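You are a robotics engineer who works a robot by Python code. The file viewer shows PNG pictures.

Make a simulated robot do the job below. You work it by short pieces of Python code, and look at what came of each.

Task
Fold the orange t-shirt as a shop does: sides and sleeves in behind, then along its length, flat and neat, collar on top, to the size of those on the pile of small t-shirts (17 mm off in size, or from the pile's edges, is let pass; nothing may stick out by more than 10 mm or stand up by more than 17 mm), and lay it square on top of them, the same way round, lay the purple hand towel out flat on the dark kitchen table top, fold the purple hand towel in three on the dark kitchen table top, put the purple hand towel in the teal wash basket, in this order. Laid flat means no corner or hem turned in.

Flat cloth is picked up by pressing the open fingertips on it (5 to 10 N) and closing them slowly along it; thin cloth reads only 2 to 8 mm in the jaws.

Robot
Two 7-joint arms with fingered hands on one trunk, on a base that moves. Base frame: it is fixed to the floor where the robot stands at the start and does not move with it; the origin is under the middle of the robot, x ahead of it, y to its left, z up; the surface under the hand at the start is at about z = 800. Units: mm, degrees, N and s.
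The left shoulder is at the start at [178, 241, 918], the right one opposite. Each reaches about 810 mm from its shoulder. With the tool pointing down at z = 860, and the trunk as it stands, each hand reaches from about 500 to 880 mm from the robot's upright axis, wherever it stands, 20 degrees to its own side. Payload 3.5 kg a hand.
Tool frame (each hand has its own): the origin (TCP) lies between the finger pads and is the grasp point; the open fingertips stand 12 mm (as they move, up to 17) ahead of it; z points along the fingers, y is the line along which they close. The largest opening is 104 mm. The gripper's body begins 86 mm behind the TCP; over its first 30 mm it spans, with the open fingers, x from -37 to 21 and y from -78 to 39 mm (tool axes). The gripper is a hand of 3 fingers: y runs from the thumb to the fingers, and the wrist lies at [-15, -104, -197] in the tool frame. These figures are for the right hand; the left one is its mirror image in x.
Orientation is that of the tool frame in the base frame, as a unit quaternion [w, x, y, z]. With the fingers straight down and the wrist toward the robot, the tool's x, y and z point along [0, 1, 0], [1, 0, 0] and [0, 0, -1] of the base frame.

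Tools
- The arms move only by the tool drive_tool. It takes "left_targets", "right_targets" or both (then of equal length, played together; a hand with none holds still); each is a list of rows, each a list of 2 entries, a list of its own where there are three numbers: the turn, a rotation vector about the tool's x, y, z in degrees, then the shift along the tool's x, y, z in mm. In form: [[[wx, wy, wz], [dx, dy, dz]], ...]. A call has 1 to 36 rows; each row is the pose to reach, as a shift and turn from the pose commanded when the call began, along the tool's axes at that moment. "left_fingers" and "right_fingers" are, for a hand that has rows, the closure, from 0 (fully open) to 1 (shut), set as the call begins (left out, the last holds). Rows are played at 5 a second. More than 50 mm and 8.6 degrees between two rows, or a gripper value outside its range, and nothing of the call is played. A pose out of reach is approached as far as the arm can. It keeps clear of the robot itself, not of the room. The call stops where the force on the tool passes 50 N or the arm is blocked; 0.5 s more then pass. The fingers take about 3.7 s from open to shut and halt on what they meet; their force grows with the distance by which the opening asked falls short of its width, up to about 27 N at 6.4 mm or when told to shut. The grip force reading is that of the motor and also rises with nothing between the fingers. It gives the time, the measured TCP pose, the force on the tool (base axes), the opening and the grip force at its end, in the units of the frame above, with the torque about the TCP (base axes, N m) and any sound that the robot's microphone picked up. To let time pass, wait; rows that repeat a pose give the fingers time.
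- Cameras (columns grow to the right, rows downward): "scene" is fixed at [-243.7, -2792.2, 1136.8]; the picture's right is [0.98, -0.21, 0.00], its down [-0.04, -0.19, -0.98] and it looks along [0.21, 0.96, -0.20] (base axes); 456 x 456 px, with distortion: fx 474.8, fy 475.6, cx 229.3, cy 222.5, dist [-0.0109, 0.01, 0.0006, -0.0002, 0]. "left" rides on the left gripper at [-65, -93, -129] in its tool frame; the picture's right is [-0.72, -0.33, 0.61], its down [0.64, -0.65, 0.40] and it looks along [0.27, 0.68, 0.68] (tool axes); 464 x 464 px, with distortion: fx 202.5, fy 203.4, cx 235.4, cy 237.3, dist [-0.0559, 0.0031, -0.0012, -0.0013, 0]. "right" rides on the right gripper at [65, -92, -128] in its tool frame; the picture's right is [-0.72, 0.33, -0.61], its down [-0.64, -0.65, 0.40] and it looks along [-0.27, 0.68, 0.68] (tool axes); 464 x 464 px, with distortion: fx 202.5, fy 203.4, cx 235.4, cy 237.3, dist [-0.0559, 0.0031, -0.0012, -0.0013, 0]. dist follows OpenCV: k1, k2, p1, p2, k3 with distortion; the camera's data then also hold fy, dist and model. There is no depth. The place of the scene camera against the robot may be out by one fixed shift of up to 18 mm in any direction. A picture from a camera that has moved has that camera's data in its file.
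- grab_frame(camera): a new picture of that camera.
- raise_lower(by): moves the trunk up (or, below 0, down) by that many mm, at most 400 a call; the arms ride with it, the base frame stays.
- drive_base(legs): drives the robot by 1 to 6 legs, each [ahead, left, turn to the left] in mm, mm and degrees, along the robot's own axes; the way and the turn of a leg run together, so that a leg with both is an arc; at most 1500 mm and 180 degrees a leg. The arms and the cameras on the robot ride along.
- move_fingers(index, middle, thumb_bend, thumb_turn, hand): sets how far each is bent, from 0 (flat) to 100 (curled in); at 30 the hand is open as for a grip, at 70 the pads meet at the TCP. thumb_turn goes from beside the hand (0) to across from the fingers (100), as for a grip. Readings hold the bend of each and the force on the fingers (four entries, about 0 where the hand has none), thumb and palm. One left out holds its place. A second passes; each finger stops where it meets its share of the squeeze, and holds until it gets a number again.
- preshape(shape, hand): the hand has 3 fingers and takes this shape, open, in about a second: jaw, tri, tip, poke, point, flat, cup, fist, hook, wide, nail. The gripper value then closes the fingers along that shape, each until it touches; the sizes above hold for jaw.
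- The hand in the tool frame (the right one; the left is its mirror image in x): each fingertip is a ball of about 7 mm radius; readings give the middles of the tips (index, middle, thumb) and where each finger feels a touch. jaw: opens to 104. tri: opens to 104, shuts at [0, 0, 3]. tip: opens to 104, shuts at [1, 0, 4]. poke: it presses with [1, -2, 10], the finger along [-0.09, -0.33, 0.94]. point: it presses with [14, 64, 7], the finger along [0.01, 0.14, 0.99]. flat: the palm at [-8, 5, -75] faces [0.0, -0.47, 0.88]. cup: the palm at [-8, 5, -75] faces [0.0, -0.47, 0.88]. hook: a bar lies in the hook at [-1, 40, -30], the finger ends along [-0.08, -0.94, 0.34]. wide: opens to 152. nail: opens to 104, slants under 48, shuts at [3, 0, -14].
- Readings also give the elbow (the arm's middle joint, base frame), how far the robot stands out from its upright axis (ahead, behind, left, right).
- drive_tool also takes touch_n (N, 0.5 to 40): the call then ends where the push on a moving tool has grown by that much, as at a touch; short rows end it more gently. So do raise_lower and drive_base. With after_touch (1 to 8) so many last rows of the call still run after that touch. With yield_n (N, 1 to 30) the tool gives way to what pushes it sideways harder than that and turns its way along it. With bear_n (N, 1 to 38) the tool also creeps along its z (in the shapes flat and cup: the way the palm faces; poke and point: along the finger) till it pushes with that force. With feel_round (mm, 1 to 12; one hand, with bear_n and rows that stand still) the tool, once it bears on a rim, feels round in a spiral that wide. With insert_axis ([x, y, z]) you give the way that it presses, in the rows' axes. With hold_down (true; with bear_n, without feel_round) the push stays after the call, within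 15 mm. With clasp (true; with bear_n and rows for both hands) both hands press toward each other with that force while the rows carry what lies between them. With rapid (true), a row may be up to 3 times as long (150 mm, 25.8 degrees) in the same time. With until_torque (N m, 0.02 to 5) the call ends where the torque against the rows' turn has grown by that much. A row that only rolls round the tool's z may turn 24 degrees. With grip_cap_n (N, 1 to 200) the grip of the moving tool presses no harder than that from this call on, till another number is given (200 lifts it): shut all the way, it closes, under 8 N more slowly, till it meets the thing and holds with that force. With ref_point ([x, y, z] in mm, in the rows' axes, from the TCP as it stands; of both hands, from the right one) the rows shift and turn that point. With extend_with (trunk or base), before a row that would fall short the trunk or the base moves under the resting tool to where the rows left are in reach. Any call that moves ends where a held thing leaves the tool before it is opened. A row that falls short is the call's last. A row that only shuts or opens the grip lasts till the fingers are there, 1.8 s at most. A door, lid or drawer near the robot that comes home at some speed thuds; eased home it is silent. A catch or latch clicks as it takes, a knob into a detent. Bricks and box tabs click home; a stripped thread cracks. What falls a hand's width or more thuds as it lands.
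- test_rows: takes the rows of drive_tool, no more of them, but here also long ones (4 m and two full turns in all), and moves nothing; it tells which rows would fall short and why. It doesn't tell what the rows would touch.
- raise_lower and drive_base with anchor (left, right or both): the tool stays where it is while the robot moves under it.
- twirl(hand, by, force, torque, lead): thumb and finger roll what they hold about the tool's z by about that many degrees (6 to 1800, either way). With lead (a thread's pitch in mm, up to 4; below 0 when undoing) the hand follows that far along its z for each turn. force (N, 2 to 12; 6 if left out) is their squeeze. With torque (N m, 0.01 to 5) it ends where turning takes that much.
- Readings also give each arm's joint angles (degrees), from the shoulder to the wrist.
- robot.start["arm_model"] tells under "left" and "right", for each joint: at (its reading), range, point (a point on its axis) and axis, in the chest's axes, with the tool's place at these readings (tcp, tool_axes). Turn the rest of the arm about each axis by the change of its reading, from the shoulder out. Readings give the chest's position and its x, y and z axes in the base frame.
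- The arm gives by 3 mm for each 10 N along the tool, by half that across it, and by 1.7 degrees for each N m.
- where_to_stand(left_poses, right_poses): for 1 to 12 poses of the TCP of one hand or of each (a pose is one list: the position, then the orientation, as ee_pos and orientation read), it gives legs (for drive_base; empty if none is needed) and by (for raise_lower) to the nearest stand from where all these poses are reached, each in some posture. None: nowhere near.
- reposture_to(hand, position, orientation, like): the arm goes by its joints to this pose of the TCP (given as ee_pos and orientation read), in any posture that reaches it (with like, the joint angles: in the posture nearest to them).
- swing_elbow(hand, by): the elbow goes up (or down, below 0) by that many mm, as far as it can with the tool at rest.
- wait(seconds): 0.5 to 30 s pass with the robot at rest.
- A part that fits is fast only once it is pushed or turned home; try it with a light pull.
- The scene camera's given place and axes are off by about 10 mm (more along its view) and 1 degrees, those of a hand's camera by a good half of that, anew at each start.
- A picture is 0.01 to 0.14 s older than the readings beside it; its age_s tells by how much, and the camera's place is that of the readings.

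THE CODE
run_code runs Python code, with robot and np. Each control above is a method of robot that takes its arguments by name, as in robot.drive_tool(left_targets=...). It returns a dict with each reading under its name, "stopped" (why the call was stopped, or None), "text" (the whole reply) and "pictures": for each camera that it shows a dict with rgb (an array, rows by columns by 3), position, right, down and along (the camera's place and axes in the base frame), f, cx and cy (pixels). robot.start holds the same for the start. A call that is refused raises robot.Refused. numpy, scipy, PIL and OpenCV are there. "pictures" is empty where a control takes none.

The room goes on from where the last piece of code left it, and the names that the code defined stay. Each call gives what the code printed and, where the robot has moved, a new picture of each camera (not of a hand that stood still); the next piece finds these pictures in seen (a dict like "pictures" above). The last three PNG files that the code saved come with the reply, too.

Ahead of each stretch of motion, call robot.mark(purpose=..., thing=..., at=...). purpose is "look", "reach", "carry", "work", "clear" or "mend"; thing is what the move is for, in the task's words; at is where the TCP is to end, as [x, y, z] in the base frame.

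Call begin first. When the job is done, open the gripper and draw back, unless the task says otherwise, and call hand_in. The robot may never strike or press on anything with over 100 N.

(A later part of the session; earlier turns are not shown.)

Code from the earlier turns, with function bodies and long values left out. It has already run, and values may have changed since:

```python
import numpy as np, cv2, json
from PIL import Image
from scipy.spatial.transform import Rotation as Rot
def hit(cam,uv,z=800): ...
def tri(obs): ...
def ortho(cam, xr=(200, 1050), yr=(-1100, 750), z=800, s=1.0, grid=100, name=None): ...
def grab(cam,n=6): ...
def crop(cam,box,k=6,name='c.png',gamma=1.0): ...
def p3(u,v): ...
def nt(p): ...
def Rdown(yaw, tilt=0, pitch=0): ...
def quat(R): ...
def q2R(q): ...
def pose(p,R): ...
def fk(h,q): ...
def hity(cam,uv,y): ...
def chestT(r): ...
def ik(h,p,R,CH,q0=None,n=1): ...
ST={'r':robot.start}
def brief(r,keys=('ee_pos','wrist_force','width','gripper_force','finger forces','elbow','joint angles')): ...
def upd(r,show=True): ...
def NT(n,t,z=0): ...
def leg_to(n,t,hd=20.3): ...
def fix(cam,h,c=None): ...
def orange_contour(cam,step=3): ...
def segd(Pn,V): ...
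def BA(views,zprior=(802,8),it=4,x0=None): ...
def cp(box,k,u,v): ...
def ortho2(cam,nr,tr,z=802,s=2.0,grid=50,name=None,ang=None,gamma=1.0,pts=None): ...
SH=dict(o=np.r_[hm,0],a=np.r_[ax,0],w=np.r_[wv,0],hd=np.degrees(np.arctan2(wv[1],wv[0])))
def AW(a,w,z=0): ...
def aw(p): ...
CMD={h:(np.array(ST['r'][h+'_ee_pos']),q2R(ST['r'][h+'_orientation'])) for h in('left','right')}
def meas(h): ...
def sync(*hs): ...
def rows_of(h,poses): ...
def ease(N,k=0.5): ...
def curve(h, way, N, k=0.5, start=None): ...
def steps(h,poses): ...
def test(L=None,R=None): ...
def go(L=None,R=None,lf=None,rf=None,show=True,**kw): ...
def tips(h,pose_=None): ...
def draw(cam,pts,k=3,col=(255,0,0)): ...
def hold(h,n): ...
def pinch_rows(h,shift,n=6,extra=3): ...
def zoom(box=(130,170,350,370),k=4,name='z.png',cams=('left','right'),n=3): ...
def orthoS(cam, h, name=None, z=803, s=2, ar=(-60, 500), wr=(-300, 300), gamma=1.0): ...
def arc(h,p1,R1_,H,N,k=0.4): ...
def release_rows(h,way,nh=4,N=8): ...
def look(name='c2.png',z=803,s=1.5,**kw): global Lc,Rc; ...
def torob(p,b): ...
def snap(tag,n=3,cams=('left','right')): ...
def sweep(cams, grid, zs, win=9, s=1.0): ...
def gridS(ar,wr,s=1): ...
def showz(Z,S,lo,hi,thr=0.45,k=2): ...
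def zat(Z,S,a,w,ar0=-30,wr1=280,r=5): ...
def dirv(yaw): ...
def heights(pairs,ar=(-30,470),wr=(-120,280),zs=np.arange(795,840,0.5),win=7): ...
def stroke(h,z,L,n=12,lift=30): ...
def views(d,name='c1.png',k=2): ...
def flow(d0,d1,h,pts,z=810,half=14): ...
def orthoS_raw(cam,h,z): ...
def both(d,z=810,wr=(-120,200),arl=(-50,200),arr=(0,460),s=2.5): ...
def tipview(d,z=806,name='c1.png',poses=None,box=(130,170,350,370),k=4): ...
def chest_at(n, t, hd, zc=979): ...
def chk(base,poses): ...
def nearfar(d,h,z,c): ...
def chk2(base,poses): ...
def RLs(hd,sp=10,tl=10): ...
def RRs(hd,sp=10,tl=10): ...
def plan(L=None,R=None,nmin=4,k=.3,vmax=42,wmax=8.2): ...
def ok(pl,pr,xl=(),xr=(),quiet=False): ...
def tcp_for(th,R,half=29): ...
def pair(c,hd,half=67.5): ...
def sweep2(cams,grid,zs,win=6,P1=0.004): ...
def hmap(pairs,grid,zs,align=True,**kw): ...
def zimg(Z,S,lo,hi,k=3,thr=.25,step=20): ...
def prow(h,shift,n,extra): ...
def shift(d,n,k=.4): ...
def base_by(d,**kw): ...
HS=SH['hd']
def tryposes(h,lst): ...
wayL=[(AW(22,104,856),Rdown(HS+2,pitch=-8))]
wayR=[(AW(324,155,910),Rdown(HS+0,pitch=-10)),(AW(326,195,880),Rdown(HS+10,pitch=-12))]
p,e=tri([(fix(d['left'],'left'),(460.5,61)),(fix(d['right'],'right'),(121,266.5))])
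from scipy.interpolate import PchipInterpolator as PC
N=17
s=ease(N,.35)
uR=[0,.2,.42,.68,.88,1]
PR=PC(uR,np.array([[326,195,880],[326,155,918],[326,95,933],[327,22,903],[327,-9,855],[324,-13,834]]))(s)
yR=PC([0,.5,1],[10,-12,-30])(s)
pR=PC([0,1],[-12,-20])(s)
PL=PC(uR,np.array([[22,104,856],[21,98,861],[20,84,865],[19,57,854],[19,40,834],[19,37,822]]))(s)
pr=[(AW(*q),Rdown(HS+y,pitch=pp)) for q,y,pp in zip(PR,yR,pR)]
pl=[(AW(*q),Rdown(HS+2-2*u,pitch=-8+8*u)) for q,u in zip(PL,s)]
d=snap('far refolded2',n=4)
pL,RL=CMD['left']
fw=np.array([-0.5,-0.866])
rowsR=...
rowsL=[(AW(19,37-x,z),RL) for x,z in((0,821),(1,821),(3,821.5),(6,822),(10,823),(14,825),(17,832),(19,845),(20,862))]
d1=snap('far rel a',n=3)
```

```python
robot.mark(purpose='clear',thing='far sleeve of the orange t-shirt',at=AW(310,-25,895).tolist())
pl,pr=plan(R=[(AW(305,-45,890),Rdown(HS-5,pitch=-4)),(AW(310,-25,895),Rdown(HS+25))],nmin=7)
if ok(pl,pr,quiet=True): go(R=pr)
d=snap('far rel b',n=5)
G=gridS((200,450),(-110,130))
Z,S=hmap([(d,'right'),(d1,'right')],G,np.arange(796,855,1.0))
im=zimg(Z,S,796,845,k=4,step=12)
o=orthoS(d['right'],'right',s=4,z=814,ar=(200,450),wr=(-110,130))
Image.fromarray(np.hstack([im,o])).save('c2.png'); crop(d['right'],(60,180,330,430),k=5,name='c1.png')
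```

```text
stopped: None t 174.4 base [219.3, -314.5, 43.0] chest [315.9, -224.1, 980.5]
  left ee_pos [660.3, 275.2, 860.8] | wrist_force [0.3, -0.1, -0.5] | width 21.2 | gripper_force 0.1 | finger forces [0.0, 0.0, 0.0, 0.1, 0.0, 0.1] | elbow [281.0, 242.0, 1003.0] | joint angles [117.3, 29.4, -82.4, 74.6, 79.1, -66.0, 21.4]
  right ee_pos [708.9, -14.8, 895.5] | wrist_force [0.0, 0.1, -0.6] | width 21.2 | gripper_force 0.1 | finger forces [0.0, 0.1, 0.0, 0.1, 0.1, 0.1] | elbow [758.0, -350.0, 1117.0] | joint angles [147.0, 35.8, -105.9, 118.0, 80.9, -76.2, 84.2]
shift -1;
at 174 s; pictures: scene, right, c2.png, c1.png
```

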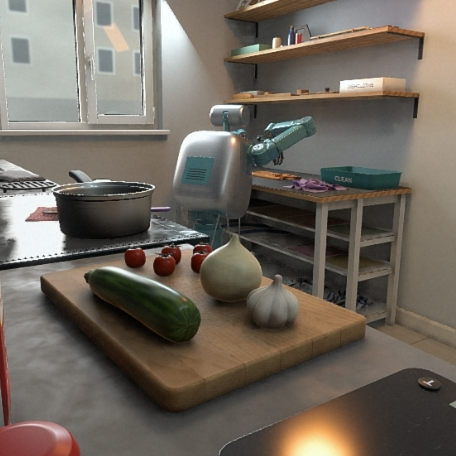

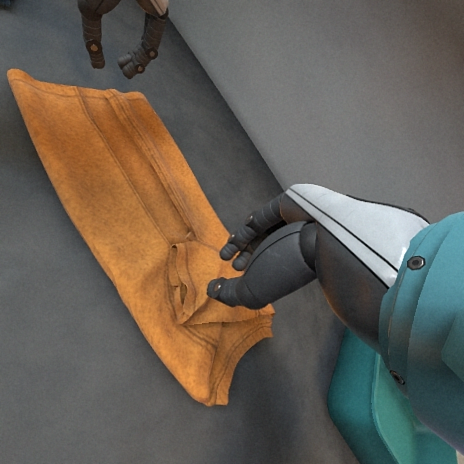

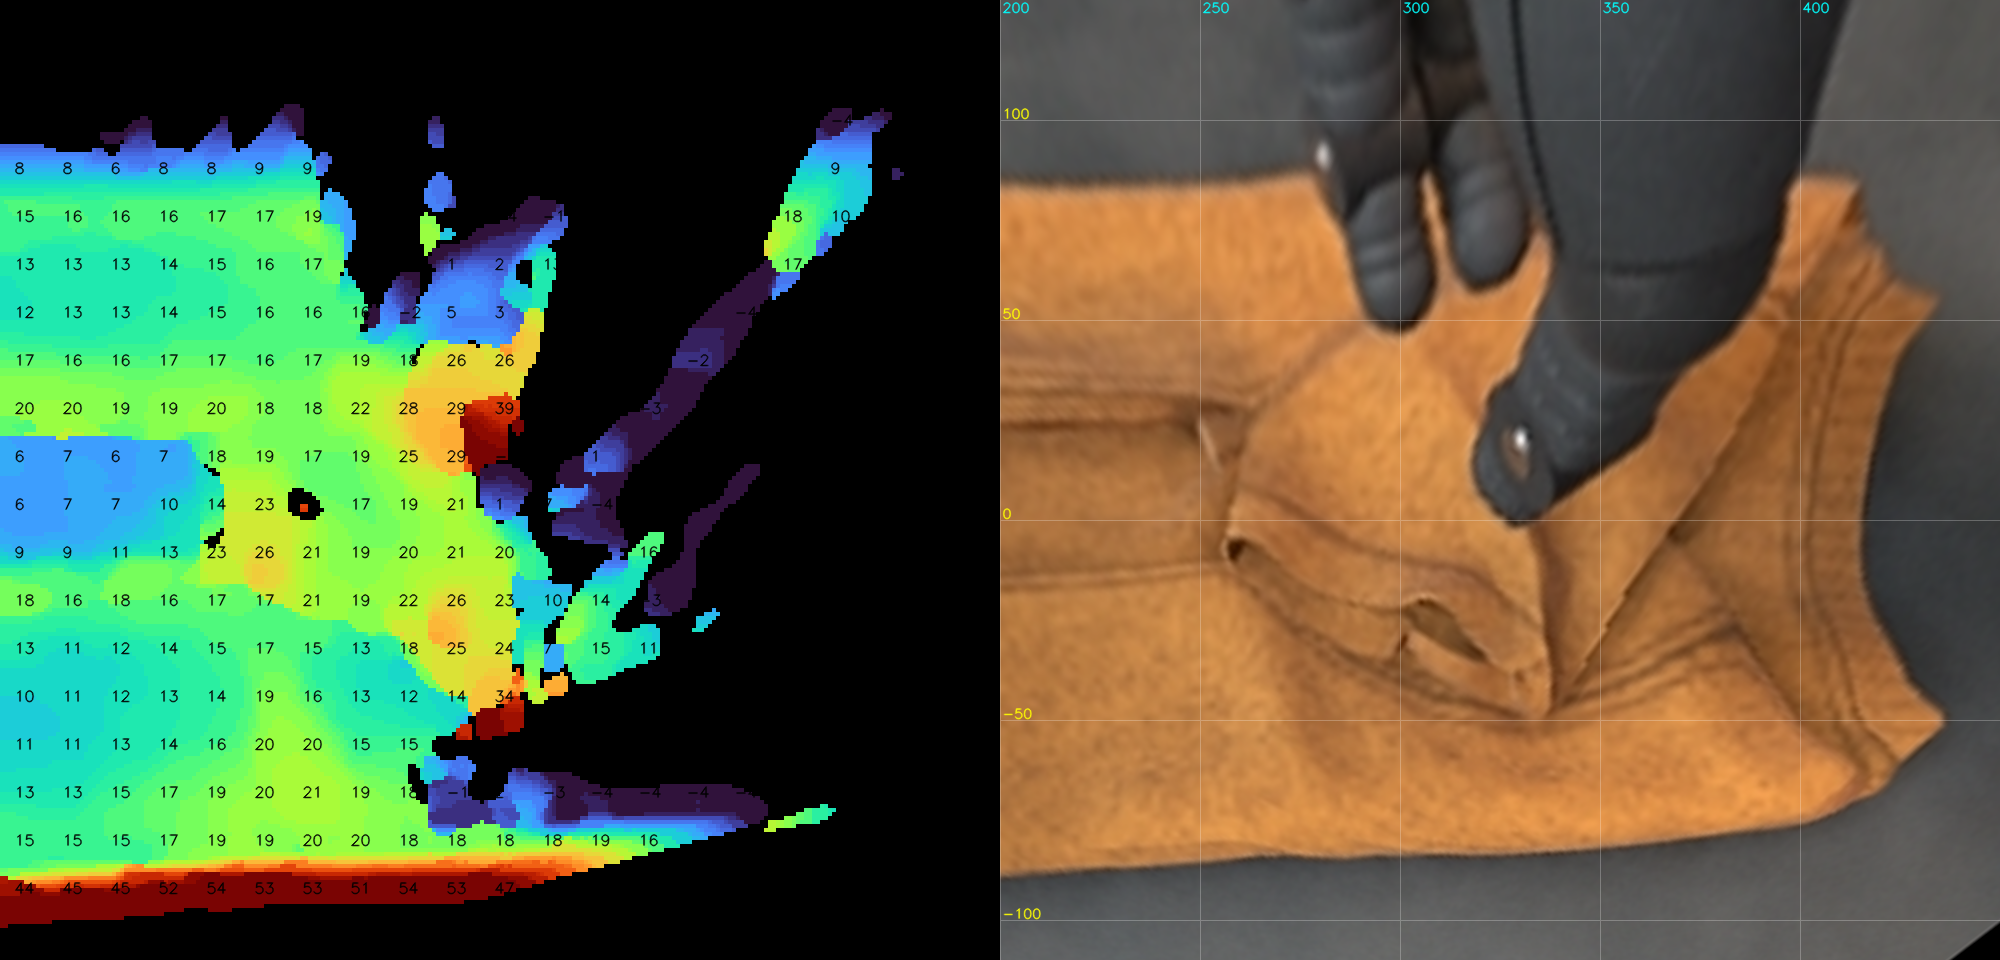

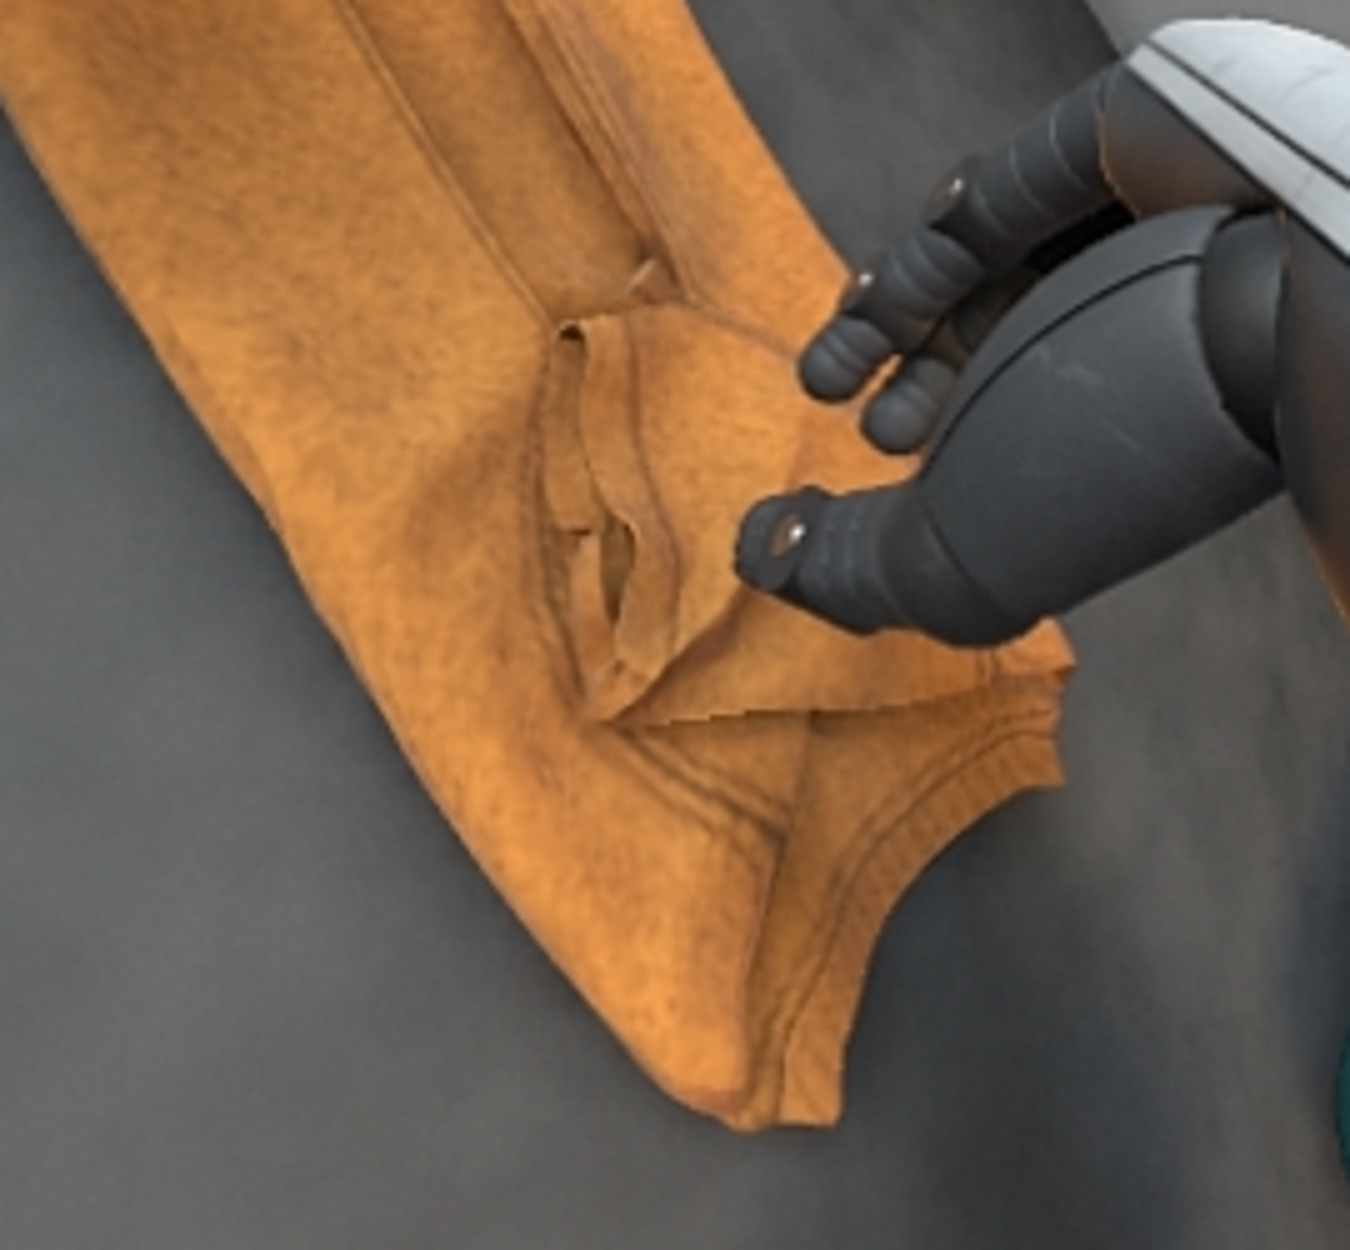

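```python
def pz(a,z,wl=-54,wr=57,sp=17,tl=8,nm='',pitch=0):
    return [(nm+'L','left',AW(a,wl,z),Rdown(HS+90-sp,tilt=-tl,pitch=pitch)),(nm+'R','right',AW(a,wr,z),Rdown(HS+90+sp,tilt=tl,pitch=pitch))]
for st in[(95,-330,50),(95,-280,50),(95,-230,50),(95,-330,60),(95,-280,60)]:
    chk2(st,pz(16,815,nm='hem')+pz(130,940,nm='top'))
for st in[(95,-480,50),(95,-540,50),(95,-600,50),(95,-540,60),(95,-600,60),(95,-660,60)]:
    chk2(st,pz(290,940,nm='top')+pz(400,835,nm='end'))
```

```text
(95, -330, 50) hemL:0(j2 11 j4 87,j6 -102,j7 114,el t 131 z 992) hemR:32(j2 -5 j4 11,j6 -77,j7 -57,el t -267 z 989) topL:0(j2 -6 j4 75,j6 -109,j7 117,el t 40 z 1091) topR:0(j2 13 j4 32,j6 -88,j7 -49,el t -357 z 1056)
(95, -280, 50) hemL:0(j2 5 j4 86,j6 -104,j7 120,el t 151 z 1002) hemR:7(j2 -2 j4 11,j6 -83,j7 -60,el t -232 z 990) topL:0(j2 -14 j4 69,j6 -109,j7 120,el t 48 z 1095) topR:0(j2 27 j4 50,j6 -85,j7 -45,el t -374 z 1058)
(95, -230, 50) hemL:0(j2 -3 j4 83,j6 -107,j7 123,el t 166 z 997) hemR:0(j2 17 j4 41,j6 -76,j7 -50,el t -268 z 987) topL:0(j2 -22 j4 61,j6 -109,j7 121,el t 50 z 1096) topR:0(j2 36 j4 60,j6 -84,j7 -45,el t -377 z 1061)
(95, -330, 60) hemL:0(j2 -7 j4 69,j6 -95,j7 107,el t 93 z 998) hemR:0(j2 14 j4 25,j6 -78,j7 -53,el t -259 z 988) topL:0(j2 -23 j4 55,j6 -100,j7 107,el t -7 z 1094) topR:0(j2 38 j4 58,j6 -83,j7 -40,el t -391 z 1054)
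(95, -280, 60) hemL:0(j2 -13 j4 68,j6 -98,j7 112,el t 113 z 1001) hemR:0(j2 30 j4 50,j6 -71,j7 -47,el t -288 z 998) topL:24(j2 -23 j4 62,j6 -99,j7 115,el t 39 z 1105) topR:0(j2 48 j4 67,j6 -83,j7 -40,el t -391 z 1054)
(95, -480, 50) topL:0(j2 -6 j4 76,j6 -109,j7 120,el t -114 z 1095) topR:0(j2 19 j4 42,j6 -86,j7 -45,el t -533 z 1057) endL:1(j2 -23 j4 72,j6 -110,j7 133,el t -191 z 1027) endR:0(j2 46 j4 77,j6 -72,j7 -46,el t -672 z 1010)
(95, -540, 50) topL:0(j2 3 j4 81,j6 -108,j7 115,el t -129 z 1087) topR:10(j2 -1 j4 11,j6 -92,j7 -53,el t -501 z 1054) endL:0(j2 -13 j4 81,j6 -110,j7 131,el t -196 z 1022) endR:0(j2 35 j4 68,j6 -72,j7 -44,el t -676 z 1006)
(95, -600, 50) topL:0(j2 11 j4 82,j6 -106,j7 109,el t -152 z 1077) topR:39(j2 -5 j4 11,j6 -86,j7 -50,el t -542 z 1050) endL:0(j2 -3 j4 87,j6 -110,j7 127,el t -205 z 1015) endR:0(j2 23 j4 54,j6 -73,j7 -45,el t -671 z 1005)
(95, -540, 60) topL:0(j2 -14 j4 62,j6 -102,j7 106,el t -170 z 1086) topR:0(j2 29 j4 47,j6 -82,j7 -41,el t -549 z 1059) endL:20(j2 -23 j4 72,j6 -102,j7 124,el t -202 z 1027) endR:0(j2 55 j4 81,j6 -67,j7 -44,el t -684 z 1025)
(95, -600, 60) topL:0(j2 -7 j4 64,j6 -100,j7 101,el t -193 z 1079) topR:4(j2 6 j4 11,j6 -92,j7 -51,el t -505 z 1055) endL:0(j2 -19 j4 70,j6 -103,j7 118,el t -240 z 1019) endR:0(j2 44 j4 72,j6 -67,j7 -42,el t -687 z 1021)
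(95, -660, 60) topL:0(j2 -2 j4 63,j6 -97,j7 94,el t -224 z 1073) topR:35(j2 2 j4 11,j6 -85,j7 -48,el t -548 z 1051) endL:0(j2 -10 j4 74,j6 -100,j7 114,el t -256 z 1016) endR:0(j2 33 j4 58,j6 -69,j7 -42,el t -684 z 1012)
at 174 s; pictures: none, as the robot has not moved
```

```python
def stand_now():
    x,y,h=ST['r']['robot x, y, heading']; p=nt(np.array([x,y,0.])); return (p[0],p[1],h)
def via(st,pose,st0=None):
    # pose wanted at stand st -> the same pose relative to the robot at the present stand
    st0=st0 or stand_now(); Rz=Rot.from_euler('z',st0[2]-st[2],degrees=True).as_matrix()
    return NT(st0[0],st0[1])+Rz@(pose[0]-NT(st[0],st[1])),Rz@pose[1]
def try2(PL,PR,nm=''):
    kw={}
    for h,ps in(('left',PL),('right',PR)):
        if ps: kw[h+'_targets']=rows_of(h,ps)
    t=robot.test_rows(**kw)['text']
    print(nm,'OK' if 'fall short' not in t else ' / '.join(l for l in t.split('\n') if 'fingertips at' not in l)[:420])
S1=(95,-255,50); print(stand_now())
for sp,tl,wl,wr in((15,5,-58,60),(18,3,-58,60),(20,0,-58,60),(17,8,-54,57),(20,5,-54,57),(12,5,-58,60)):
    P=[pz(16,z,wl,wr,sp,tl) for z in(880,815)]+[pz(110,920,wl,wr,sp,tl)]
    try2([via(S1,p[0][2:]) for p in P],[via(S1,p[1][2:]) for p in P],(sp,tl,wl,wr))
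print([np.round(aw(via(S1,p[2:])[0])) for p in pz(16,880)])
```

```text
(np.float64(96.5677809406002), np.float64(-371.04905832545677), 43.0)
(15, 5, -58, 60) OK
(18, 3, -58, 60) OK
(20, 0, -58, 60) OK
(17, 8, -54, 57) OK
(20, 5, -54, 57) OK
(12, 5, -58, 60) OK
[array([199., -13., 880.]), array([213.,  97., 880.])]
at 174 s; pictures: scene
```

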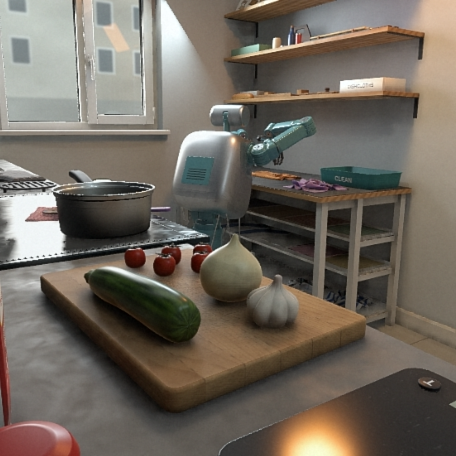

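```python
SP,TL,WL,WR=18,3,-56,58
P=pz(20,878,WL,WR,SP,TL)
tl_,tr_=via(S1,P[0][2:]),via(S1,P[1][2:])
pl,pr=plan(L=[(AW(90,-15,880),Rdown(HS+28)),tl_],R=[(AW(275,55,895),Rdown(HS+65)),tr_],nmin=10)
robot.mark(purpose='reach',thing='hem of the orange t-shirt',at=AW(20,0,878).tolist())
if ok(pl,pr,quiet=True):
    go(L=pl,R=pr,lf=0.76,rf=0.76)
    d1=snap('over strip',n=3)
    r=upd(robot.drive_base(legs=[leg_to(*S1)])); sync(); print(stand_now(),aw(meas('left')[0]),aw(meas('right')[0]))
    d=snap('hem hover',n=4); views(d)
    both(d,z=804,wr=(-140,160),arl=(-40,300),arr=(-40,300),s=2.6)
```

```text
stopped: None t 177.2 base [219.3, -314.5, 43.0] chest [316.1, -223.9, 980.1]
  left ee_pos [684.0, 89.7, 877.2] | wrist_force [0.6, 0.5, 0.1] | width 25.2 | gripper_force 0.1 | finger forces [0.0, 0.0, 0.0, 0.0, 0.0, 0.0] | elbow [402.0, 128.0, 1067.0] | joint angles [130.8, -2.7, -94.6, 76.3, 75.2, -103.3, 114.5]
  right ee_pos [797.1, 110.4, 877.8] | wrist_force [0.7, 0.3, -0.1] | width 24.0 | gripper_force 0.1 | finger forces [0.0, 0.0, 0.0, 0.1, 0.0, 0.1] | elbow [735.0, -209.0, 1021.0] | joint angles [120.7, 12.2, -85.1, 35.2, 120.2, -79.6, -50.7]
stopped: None t 178.7 base [173.9, -211.6, 50.3] chest [262.5, -106.1, 980.1]
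  left ee_pos [589.7, 249.9, 877.2] | wrist_force [-0.3, 0.0, -0.1] | width 25.2 | gripper_force 0.0 | finger forces [0.1, 0.1, 0.0, 0.1, 0.0, 0.0] | elbow [305.0, 253.0, 1067.0] | joint angles [130.7, -2.7, -94.5, 76.4, 75.1, -103.2, 114.4]
  right ee_pos [699.9, 284.0, 877.8] | wrist_force [0.2, -0.1, -0.8] | width 24.0 | gripper_force 0.1 | finger forces [0.0, 0.0, 0.0, 0.0, 0.0, 0.1] | elbow [677.0, -41.0, 1021.0] | joint angles [120.8, 12.2, -85.2, 35.4, 120.1, -79.5, -50.6]
(np.float64(89.68730185610806), np.float64(-258.7894083724667), 50.3) [ 21.5 -56.6 877.2] [ 22.6  58.7 877.8]
at 179 s; pictures: scene, right, left, c1.png, c2.png
```

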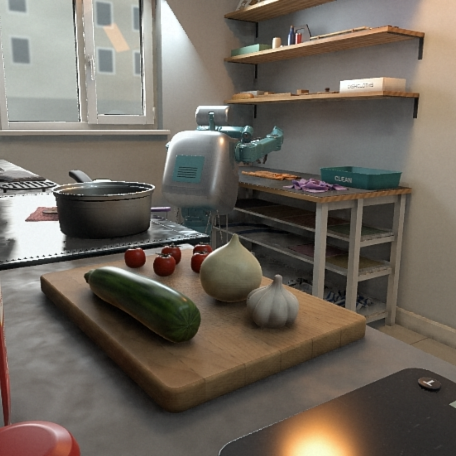

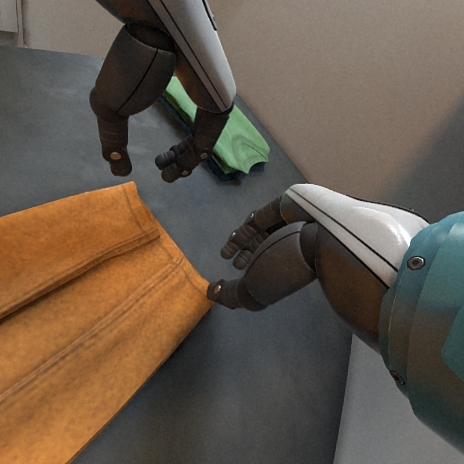

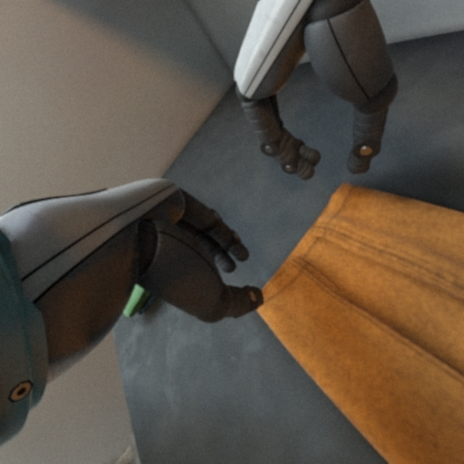

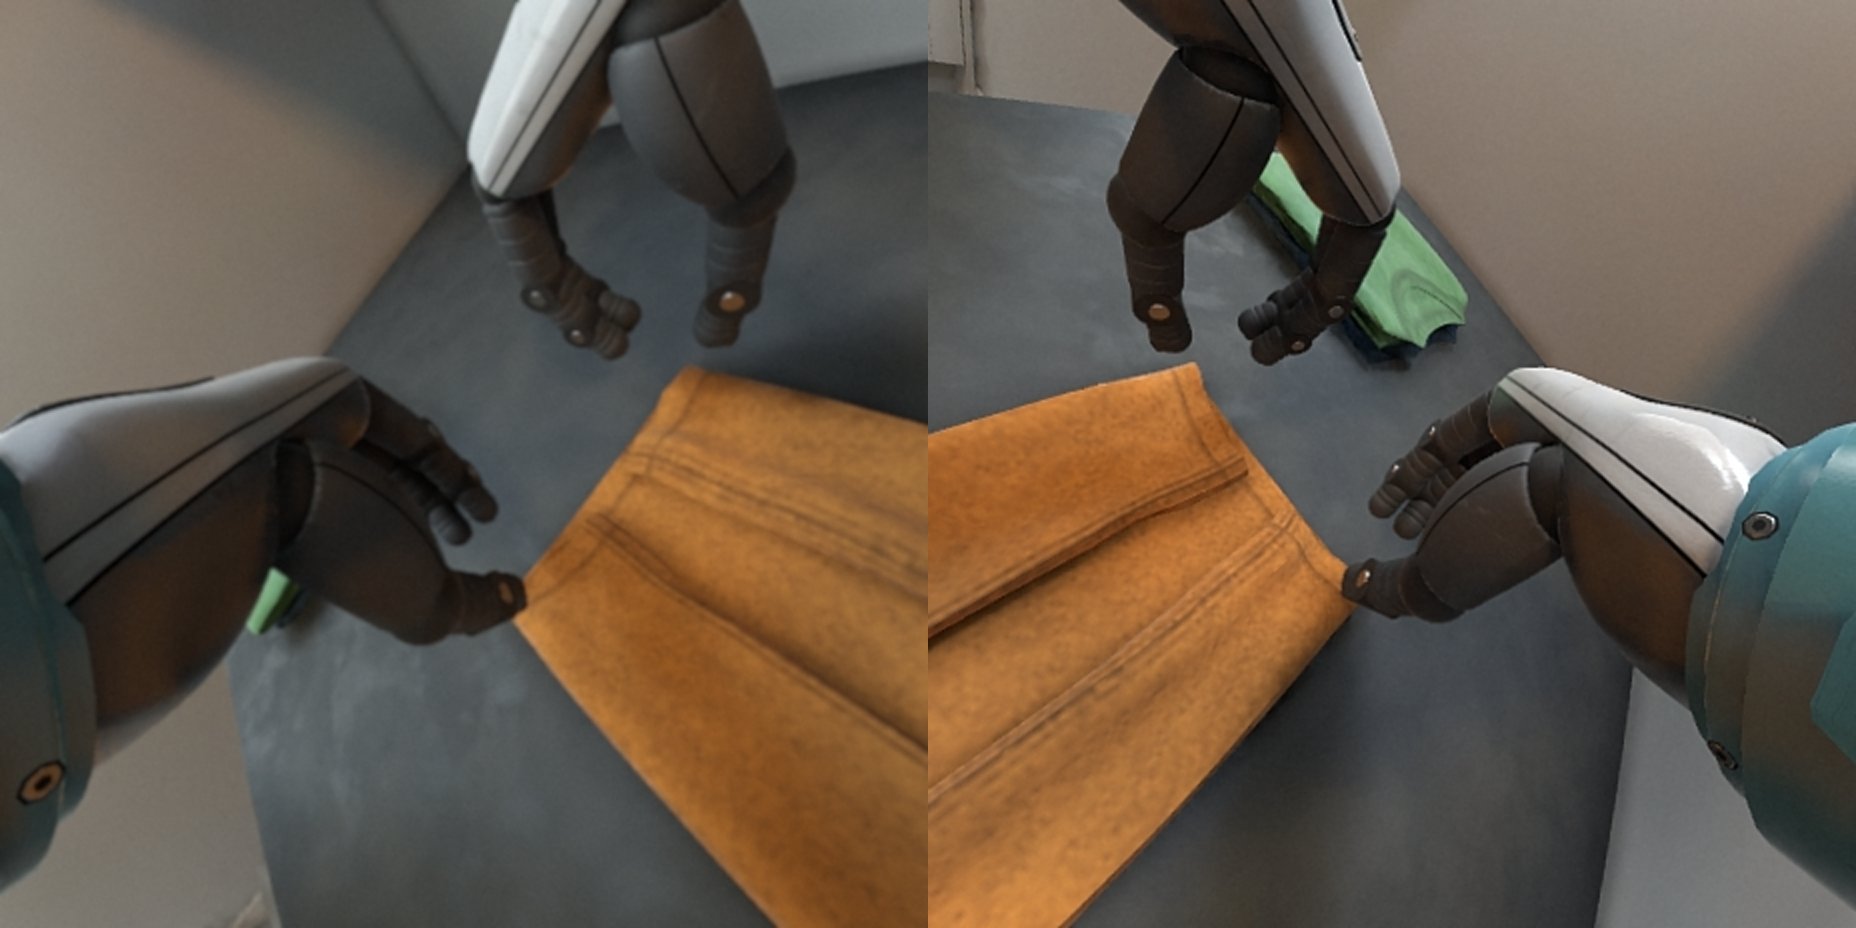

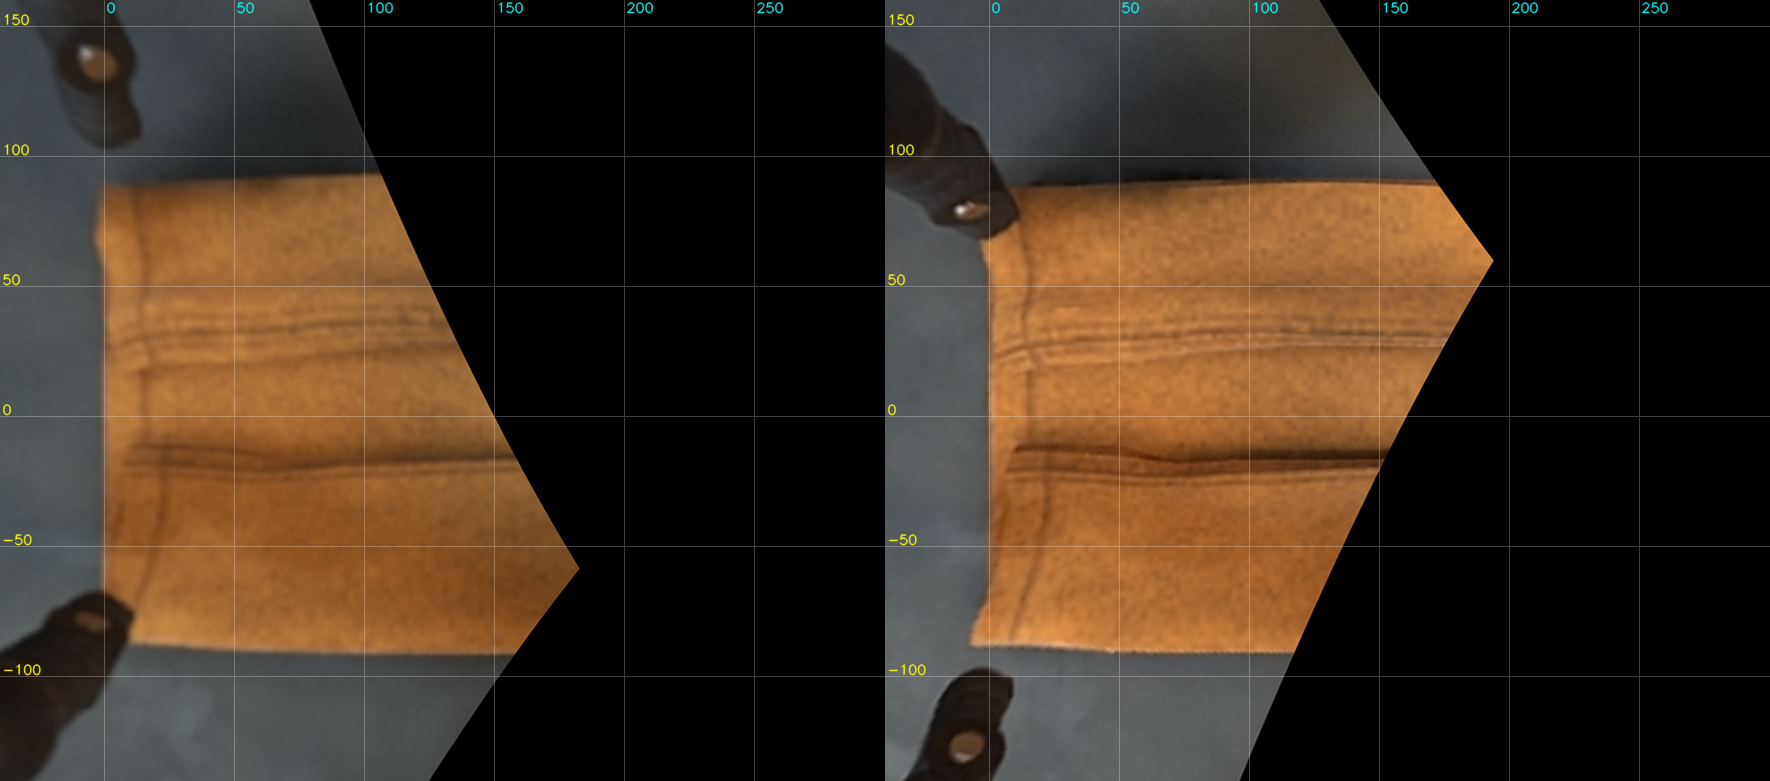

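```python
WL,WR=-57,57
P=pz(11,818,WL,WR,SP,TL); Pm=pz(12,840,WL,WR,SP,TL)
robot.mark(purpose='reach',thing='hem of the orange t-shirt',at=AW(11,0,814).tolist())
pl,pr=plan(L=[Pm[0][2:],P[0][2:]],R=[Pm[1][2:],P[1][2:]],nmin=6)
if ok(pl,pr,quiet=True):
    go(L=pl,R=pr,show=False)
    r=go(L=hold('left',3),R=hold('right',3),bear_n=7,show=False)
    for h in('left','right'): print(h,aw(meas(h)[0]),r[h+'_wrist_force'],r[h+'_finger forces'],aw(tips(h)).round(1).tolist())
    d=snap('hem down',n=2); views(d)
```

```text
left [ 11.6 -57.5 814.5] [-0.6, -0.1, 6.1] [0.0, 0.0, 0.0, 0.1, 0.0, 0.0] [[-5.5, -45.5, 810.9], [-10.6, -61.8, 809.4], [30.3, -64.0, 811.6]]
right [ 11.1  56.3 814.9] [0.8, -0.1, 5.7] [0.0, 0.0, 0.1, 0.0, 0.0, 0.0] [[-5.2, 45.1, 811.0], [-11.4, 60.6, 810.0], [30.7, 62.8, 811.7]]
at 181 s; pictures: scene, right, left, c1.png
```

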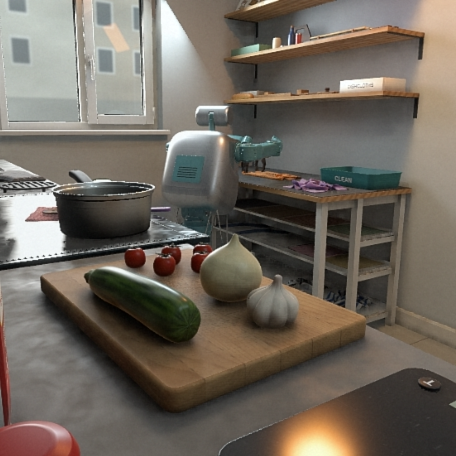

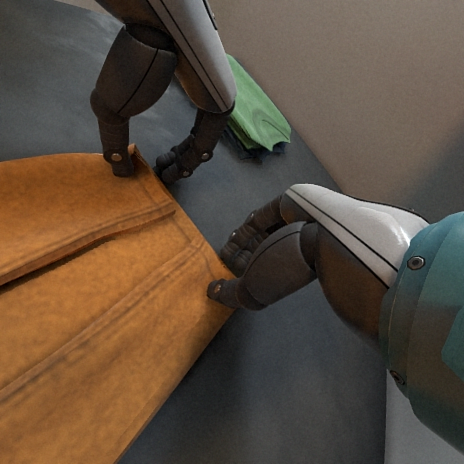

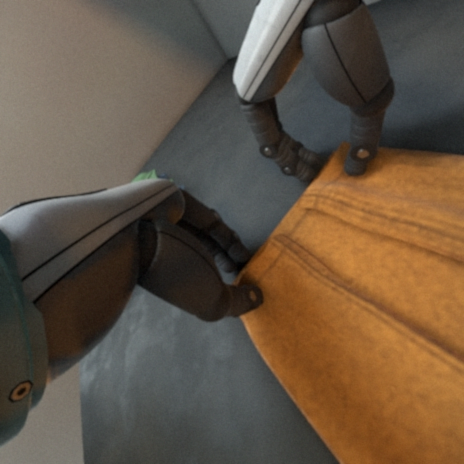

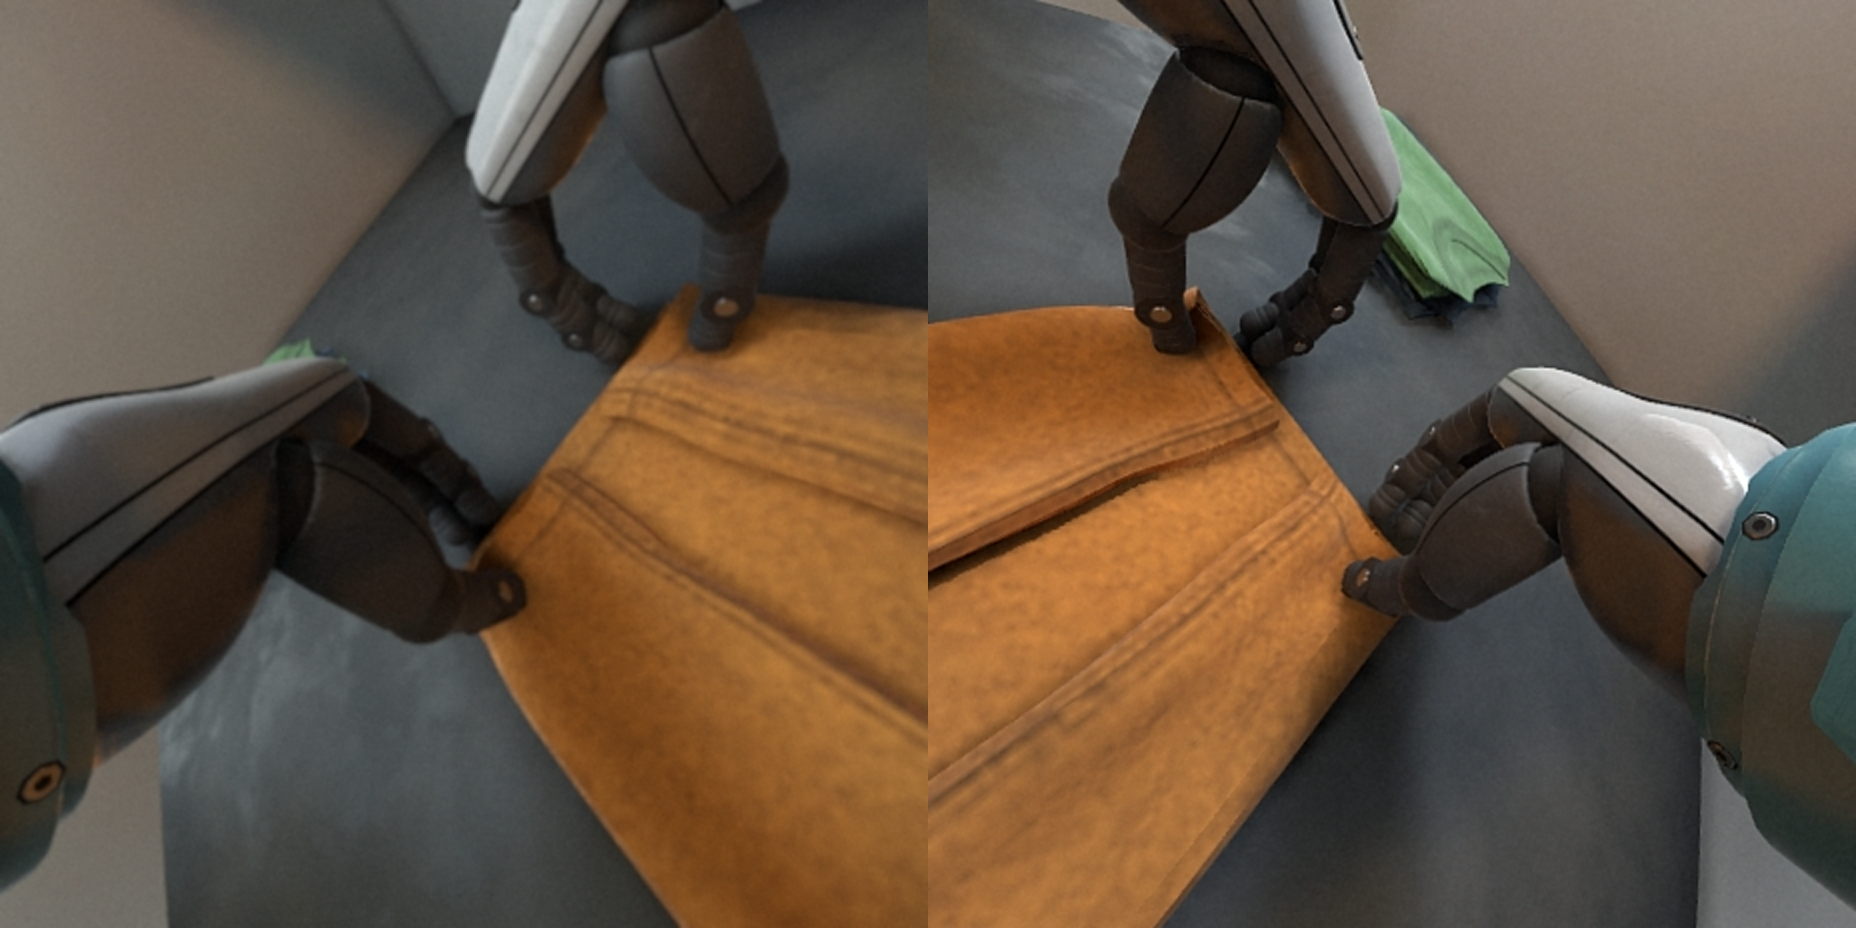

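```python
r=go(L=prow('left',-11,5,3),R=prow('right',-11,5,3),lf=1,rf=1,bear_n=7,show=False)
for h in('left','right'): print(h,aw(meas(h)[0]),r[h+'_width'],r[h+'_gripper_force'])
wl,wr=aw(meas('left')[0])[1],aw(meas('right')[0])[1]; a0=(aw(meas('left')[0])[0]+aw(meas('right')[0])[0])/2
W=[pz(a,z+3,wl,wr,SP,TL) for a,z in((a0+3,845),(a0+18,890),(78,938))]
robot.mark(purpose='work',thing='hem of the orange t-shirt',at=AW(78,0,938).tolist())
pl,pr=plan(L=[p[0][2:] for p in W],R=[p[1][2:] for p in W],nmin=9)
if ok(pl,pr,quiet=True):
    go(L=pl,R=pr); sync()
d=snap('hem lifted',n=3); views(d)
```

```text
left [ 20.8 -60.3 814.4] 0.0 27.3
right [ 22.   59.8 814.6] 0.0 26.8
stopped: None t 186.3 base [173.7, -211.1, 50.3] chest [262.0, -106.1, 981.4]
  left ee_pos [603.8, 195.7, 938.2] | wrist_force [-0.5, 1.3, 0.3] | width 0.0 | gripper_force 26.5 | finger forces [0.0, 0.1, 0.0, 0.0, 0.0, 0.0] | elbow [324.0, 204.0, 1102.0] | joint angles [138.0, -11.7, -90.9, 66.8, 81.3, -108.2, 112.9]
  right ee_pos [717.8, 232.7, 937.6] | wrist_force [0.4, 0.1, -0.6] | width 0.0 | gripper_force 26.6 | finger forces [0.0, 0.1, 0.0, 0.0, 0.0, 0.0] | elbow [706.0, -85.0, 1042.0] | joint angles [124.3, 22.0, -78.9, 46.5, 117.2, -86.1, -45.3]
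at 188 s; pictures: scene, right, left, c1.png
```

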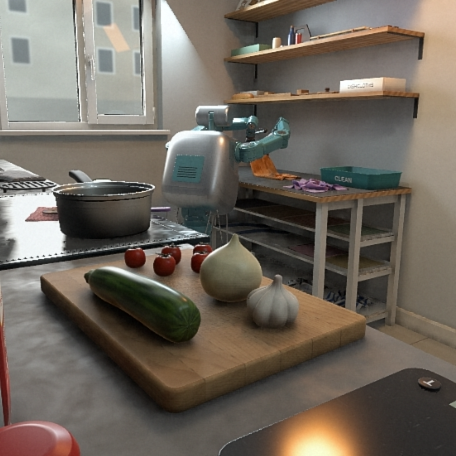

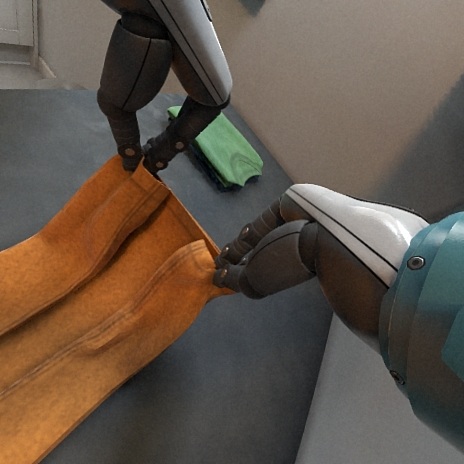

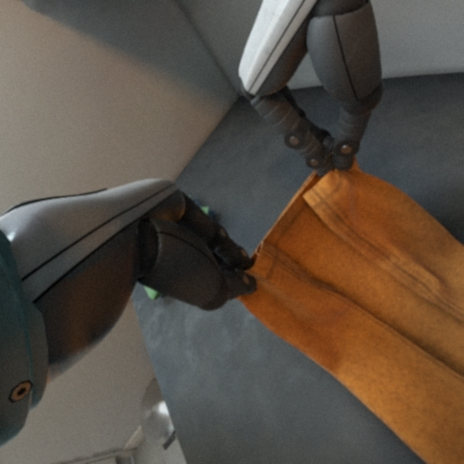

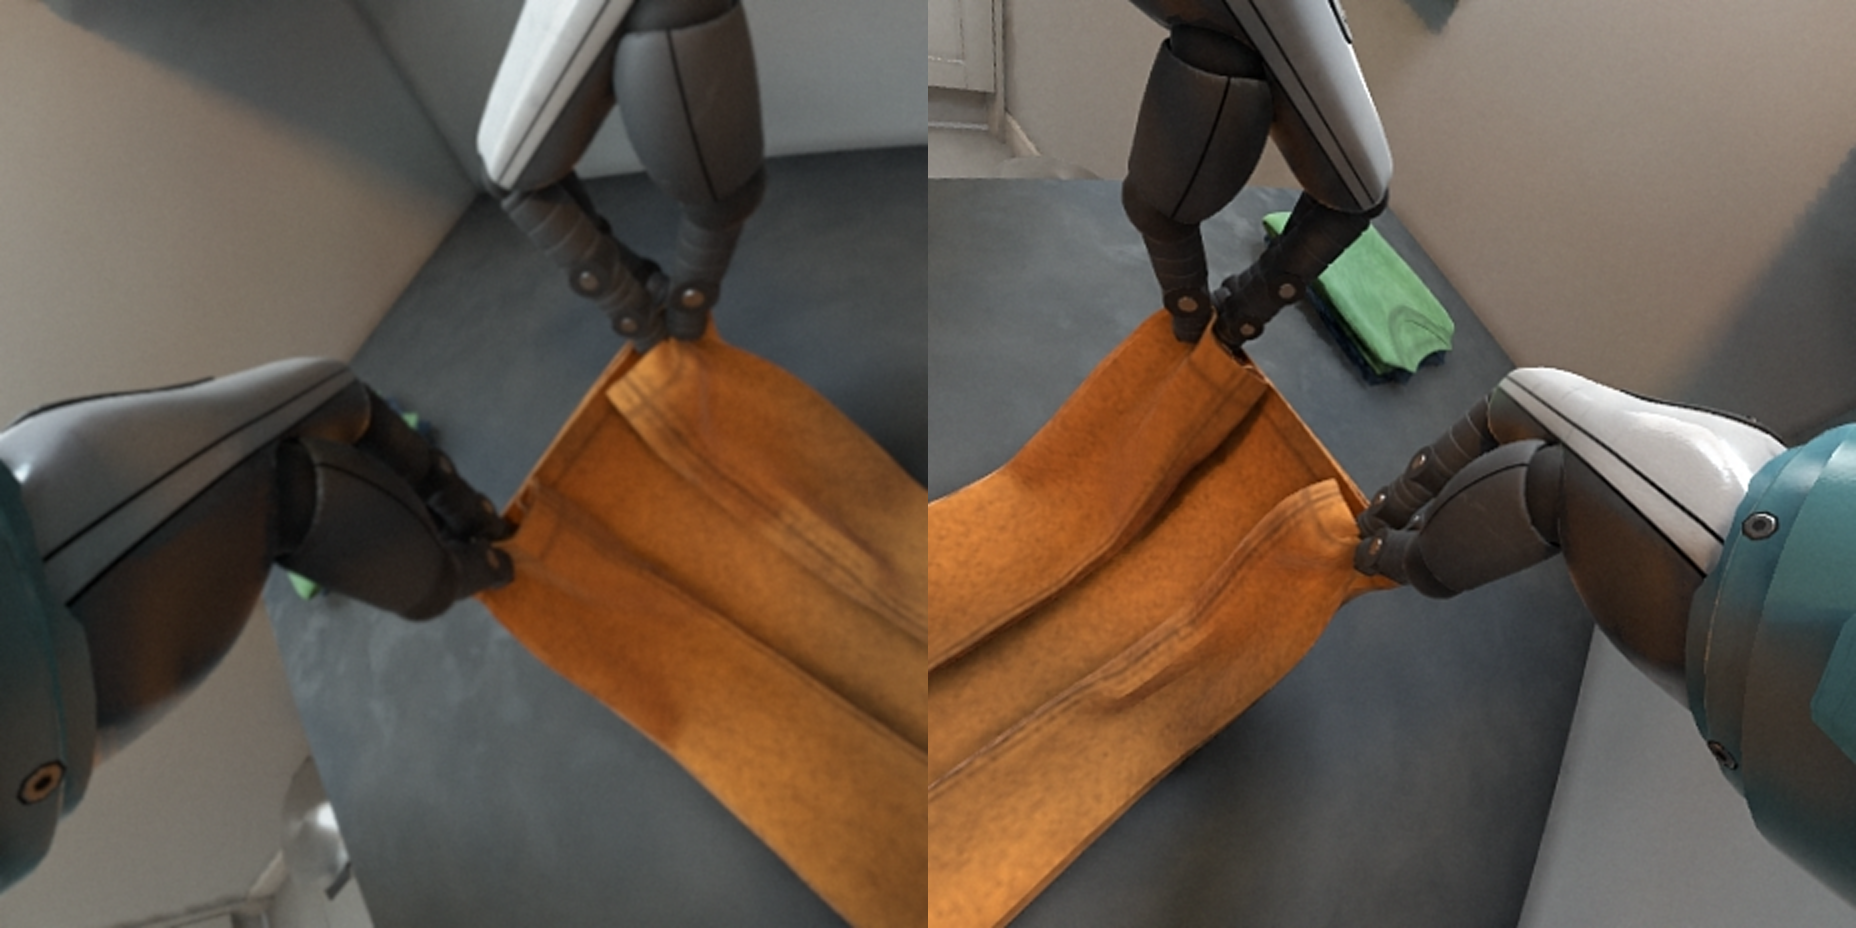

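```python
robot.mark(purpose='work',thing='hem of the orange t-shirt',at=AW(338,3,938).tolist())
r=base_by(SH['a']*260+SH['w']*3); print(stand_now(),aw(meas('left')[0]),aw(meas('right')[0]))
d=snap('hem over',n=3); views(d)
both(d,z=804,wr=(-160,180),arl=(120,460),arr=(120,460),s=2.6)
```

```text
stopped: None t 189.6 base [263.7, -461.1, 50.4] chest [347.5, -362.2, 981.6]
  left ee_pos [688.8, -59.8, 938.1] | wrist_force [1.2, 0.0, 0.0] | width 0.0 | gripper_force 26.9 | finger forces [0.0, 0.0, 0.0, 0.0, 0.0, 0.0] | elbow [409.0, -51.0, 1101.0] | joint angles [138.0, -11.8, -90.9, 66.8, 81.2, -108.2, 113.0]
  right ee_pos [802.3, -21.7, 937.3] | wrist_force [0.2, -0.3, -0.2] | width 0.0 | gripper_force 27.5 | finger forces [0.0, 0.0, 0.0, 0.0, 0.1, 0.1] | elbow [791.0, -338.0, 1042.0] | joint angles [124.2, 22.0, -78.9, 46.4, 117.2, -86.1, -45.3]
(np.float64(87.3492831167291), np.float64(-523.9475190694136), 50.4) [346.6 -56.8 938.1] [345.   63.  937.3]
at 191 s; pictures: scene, right, left, c1.png, c2.png
```

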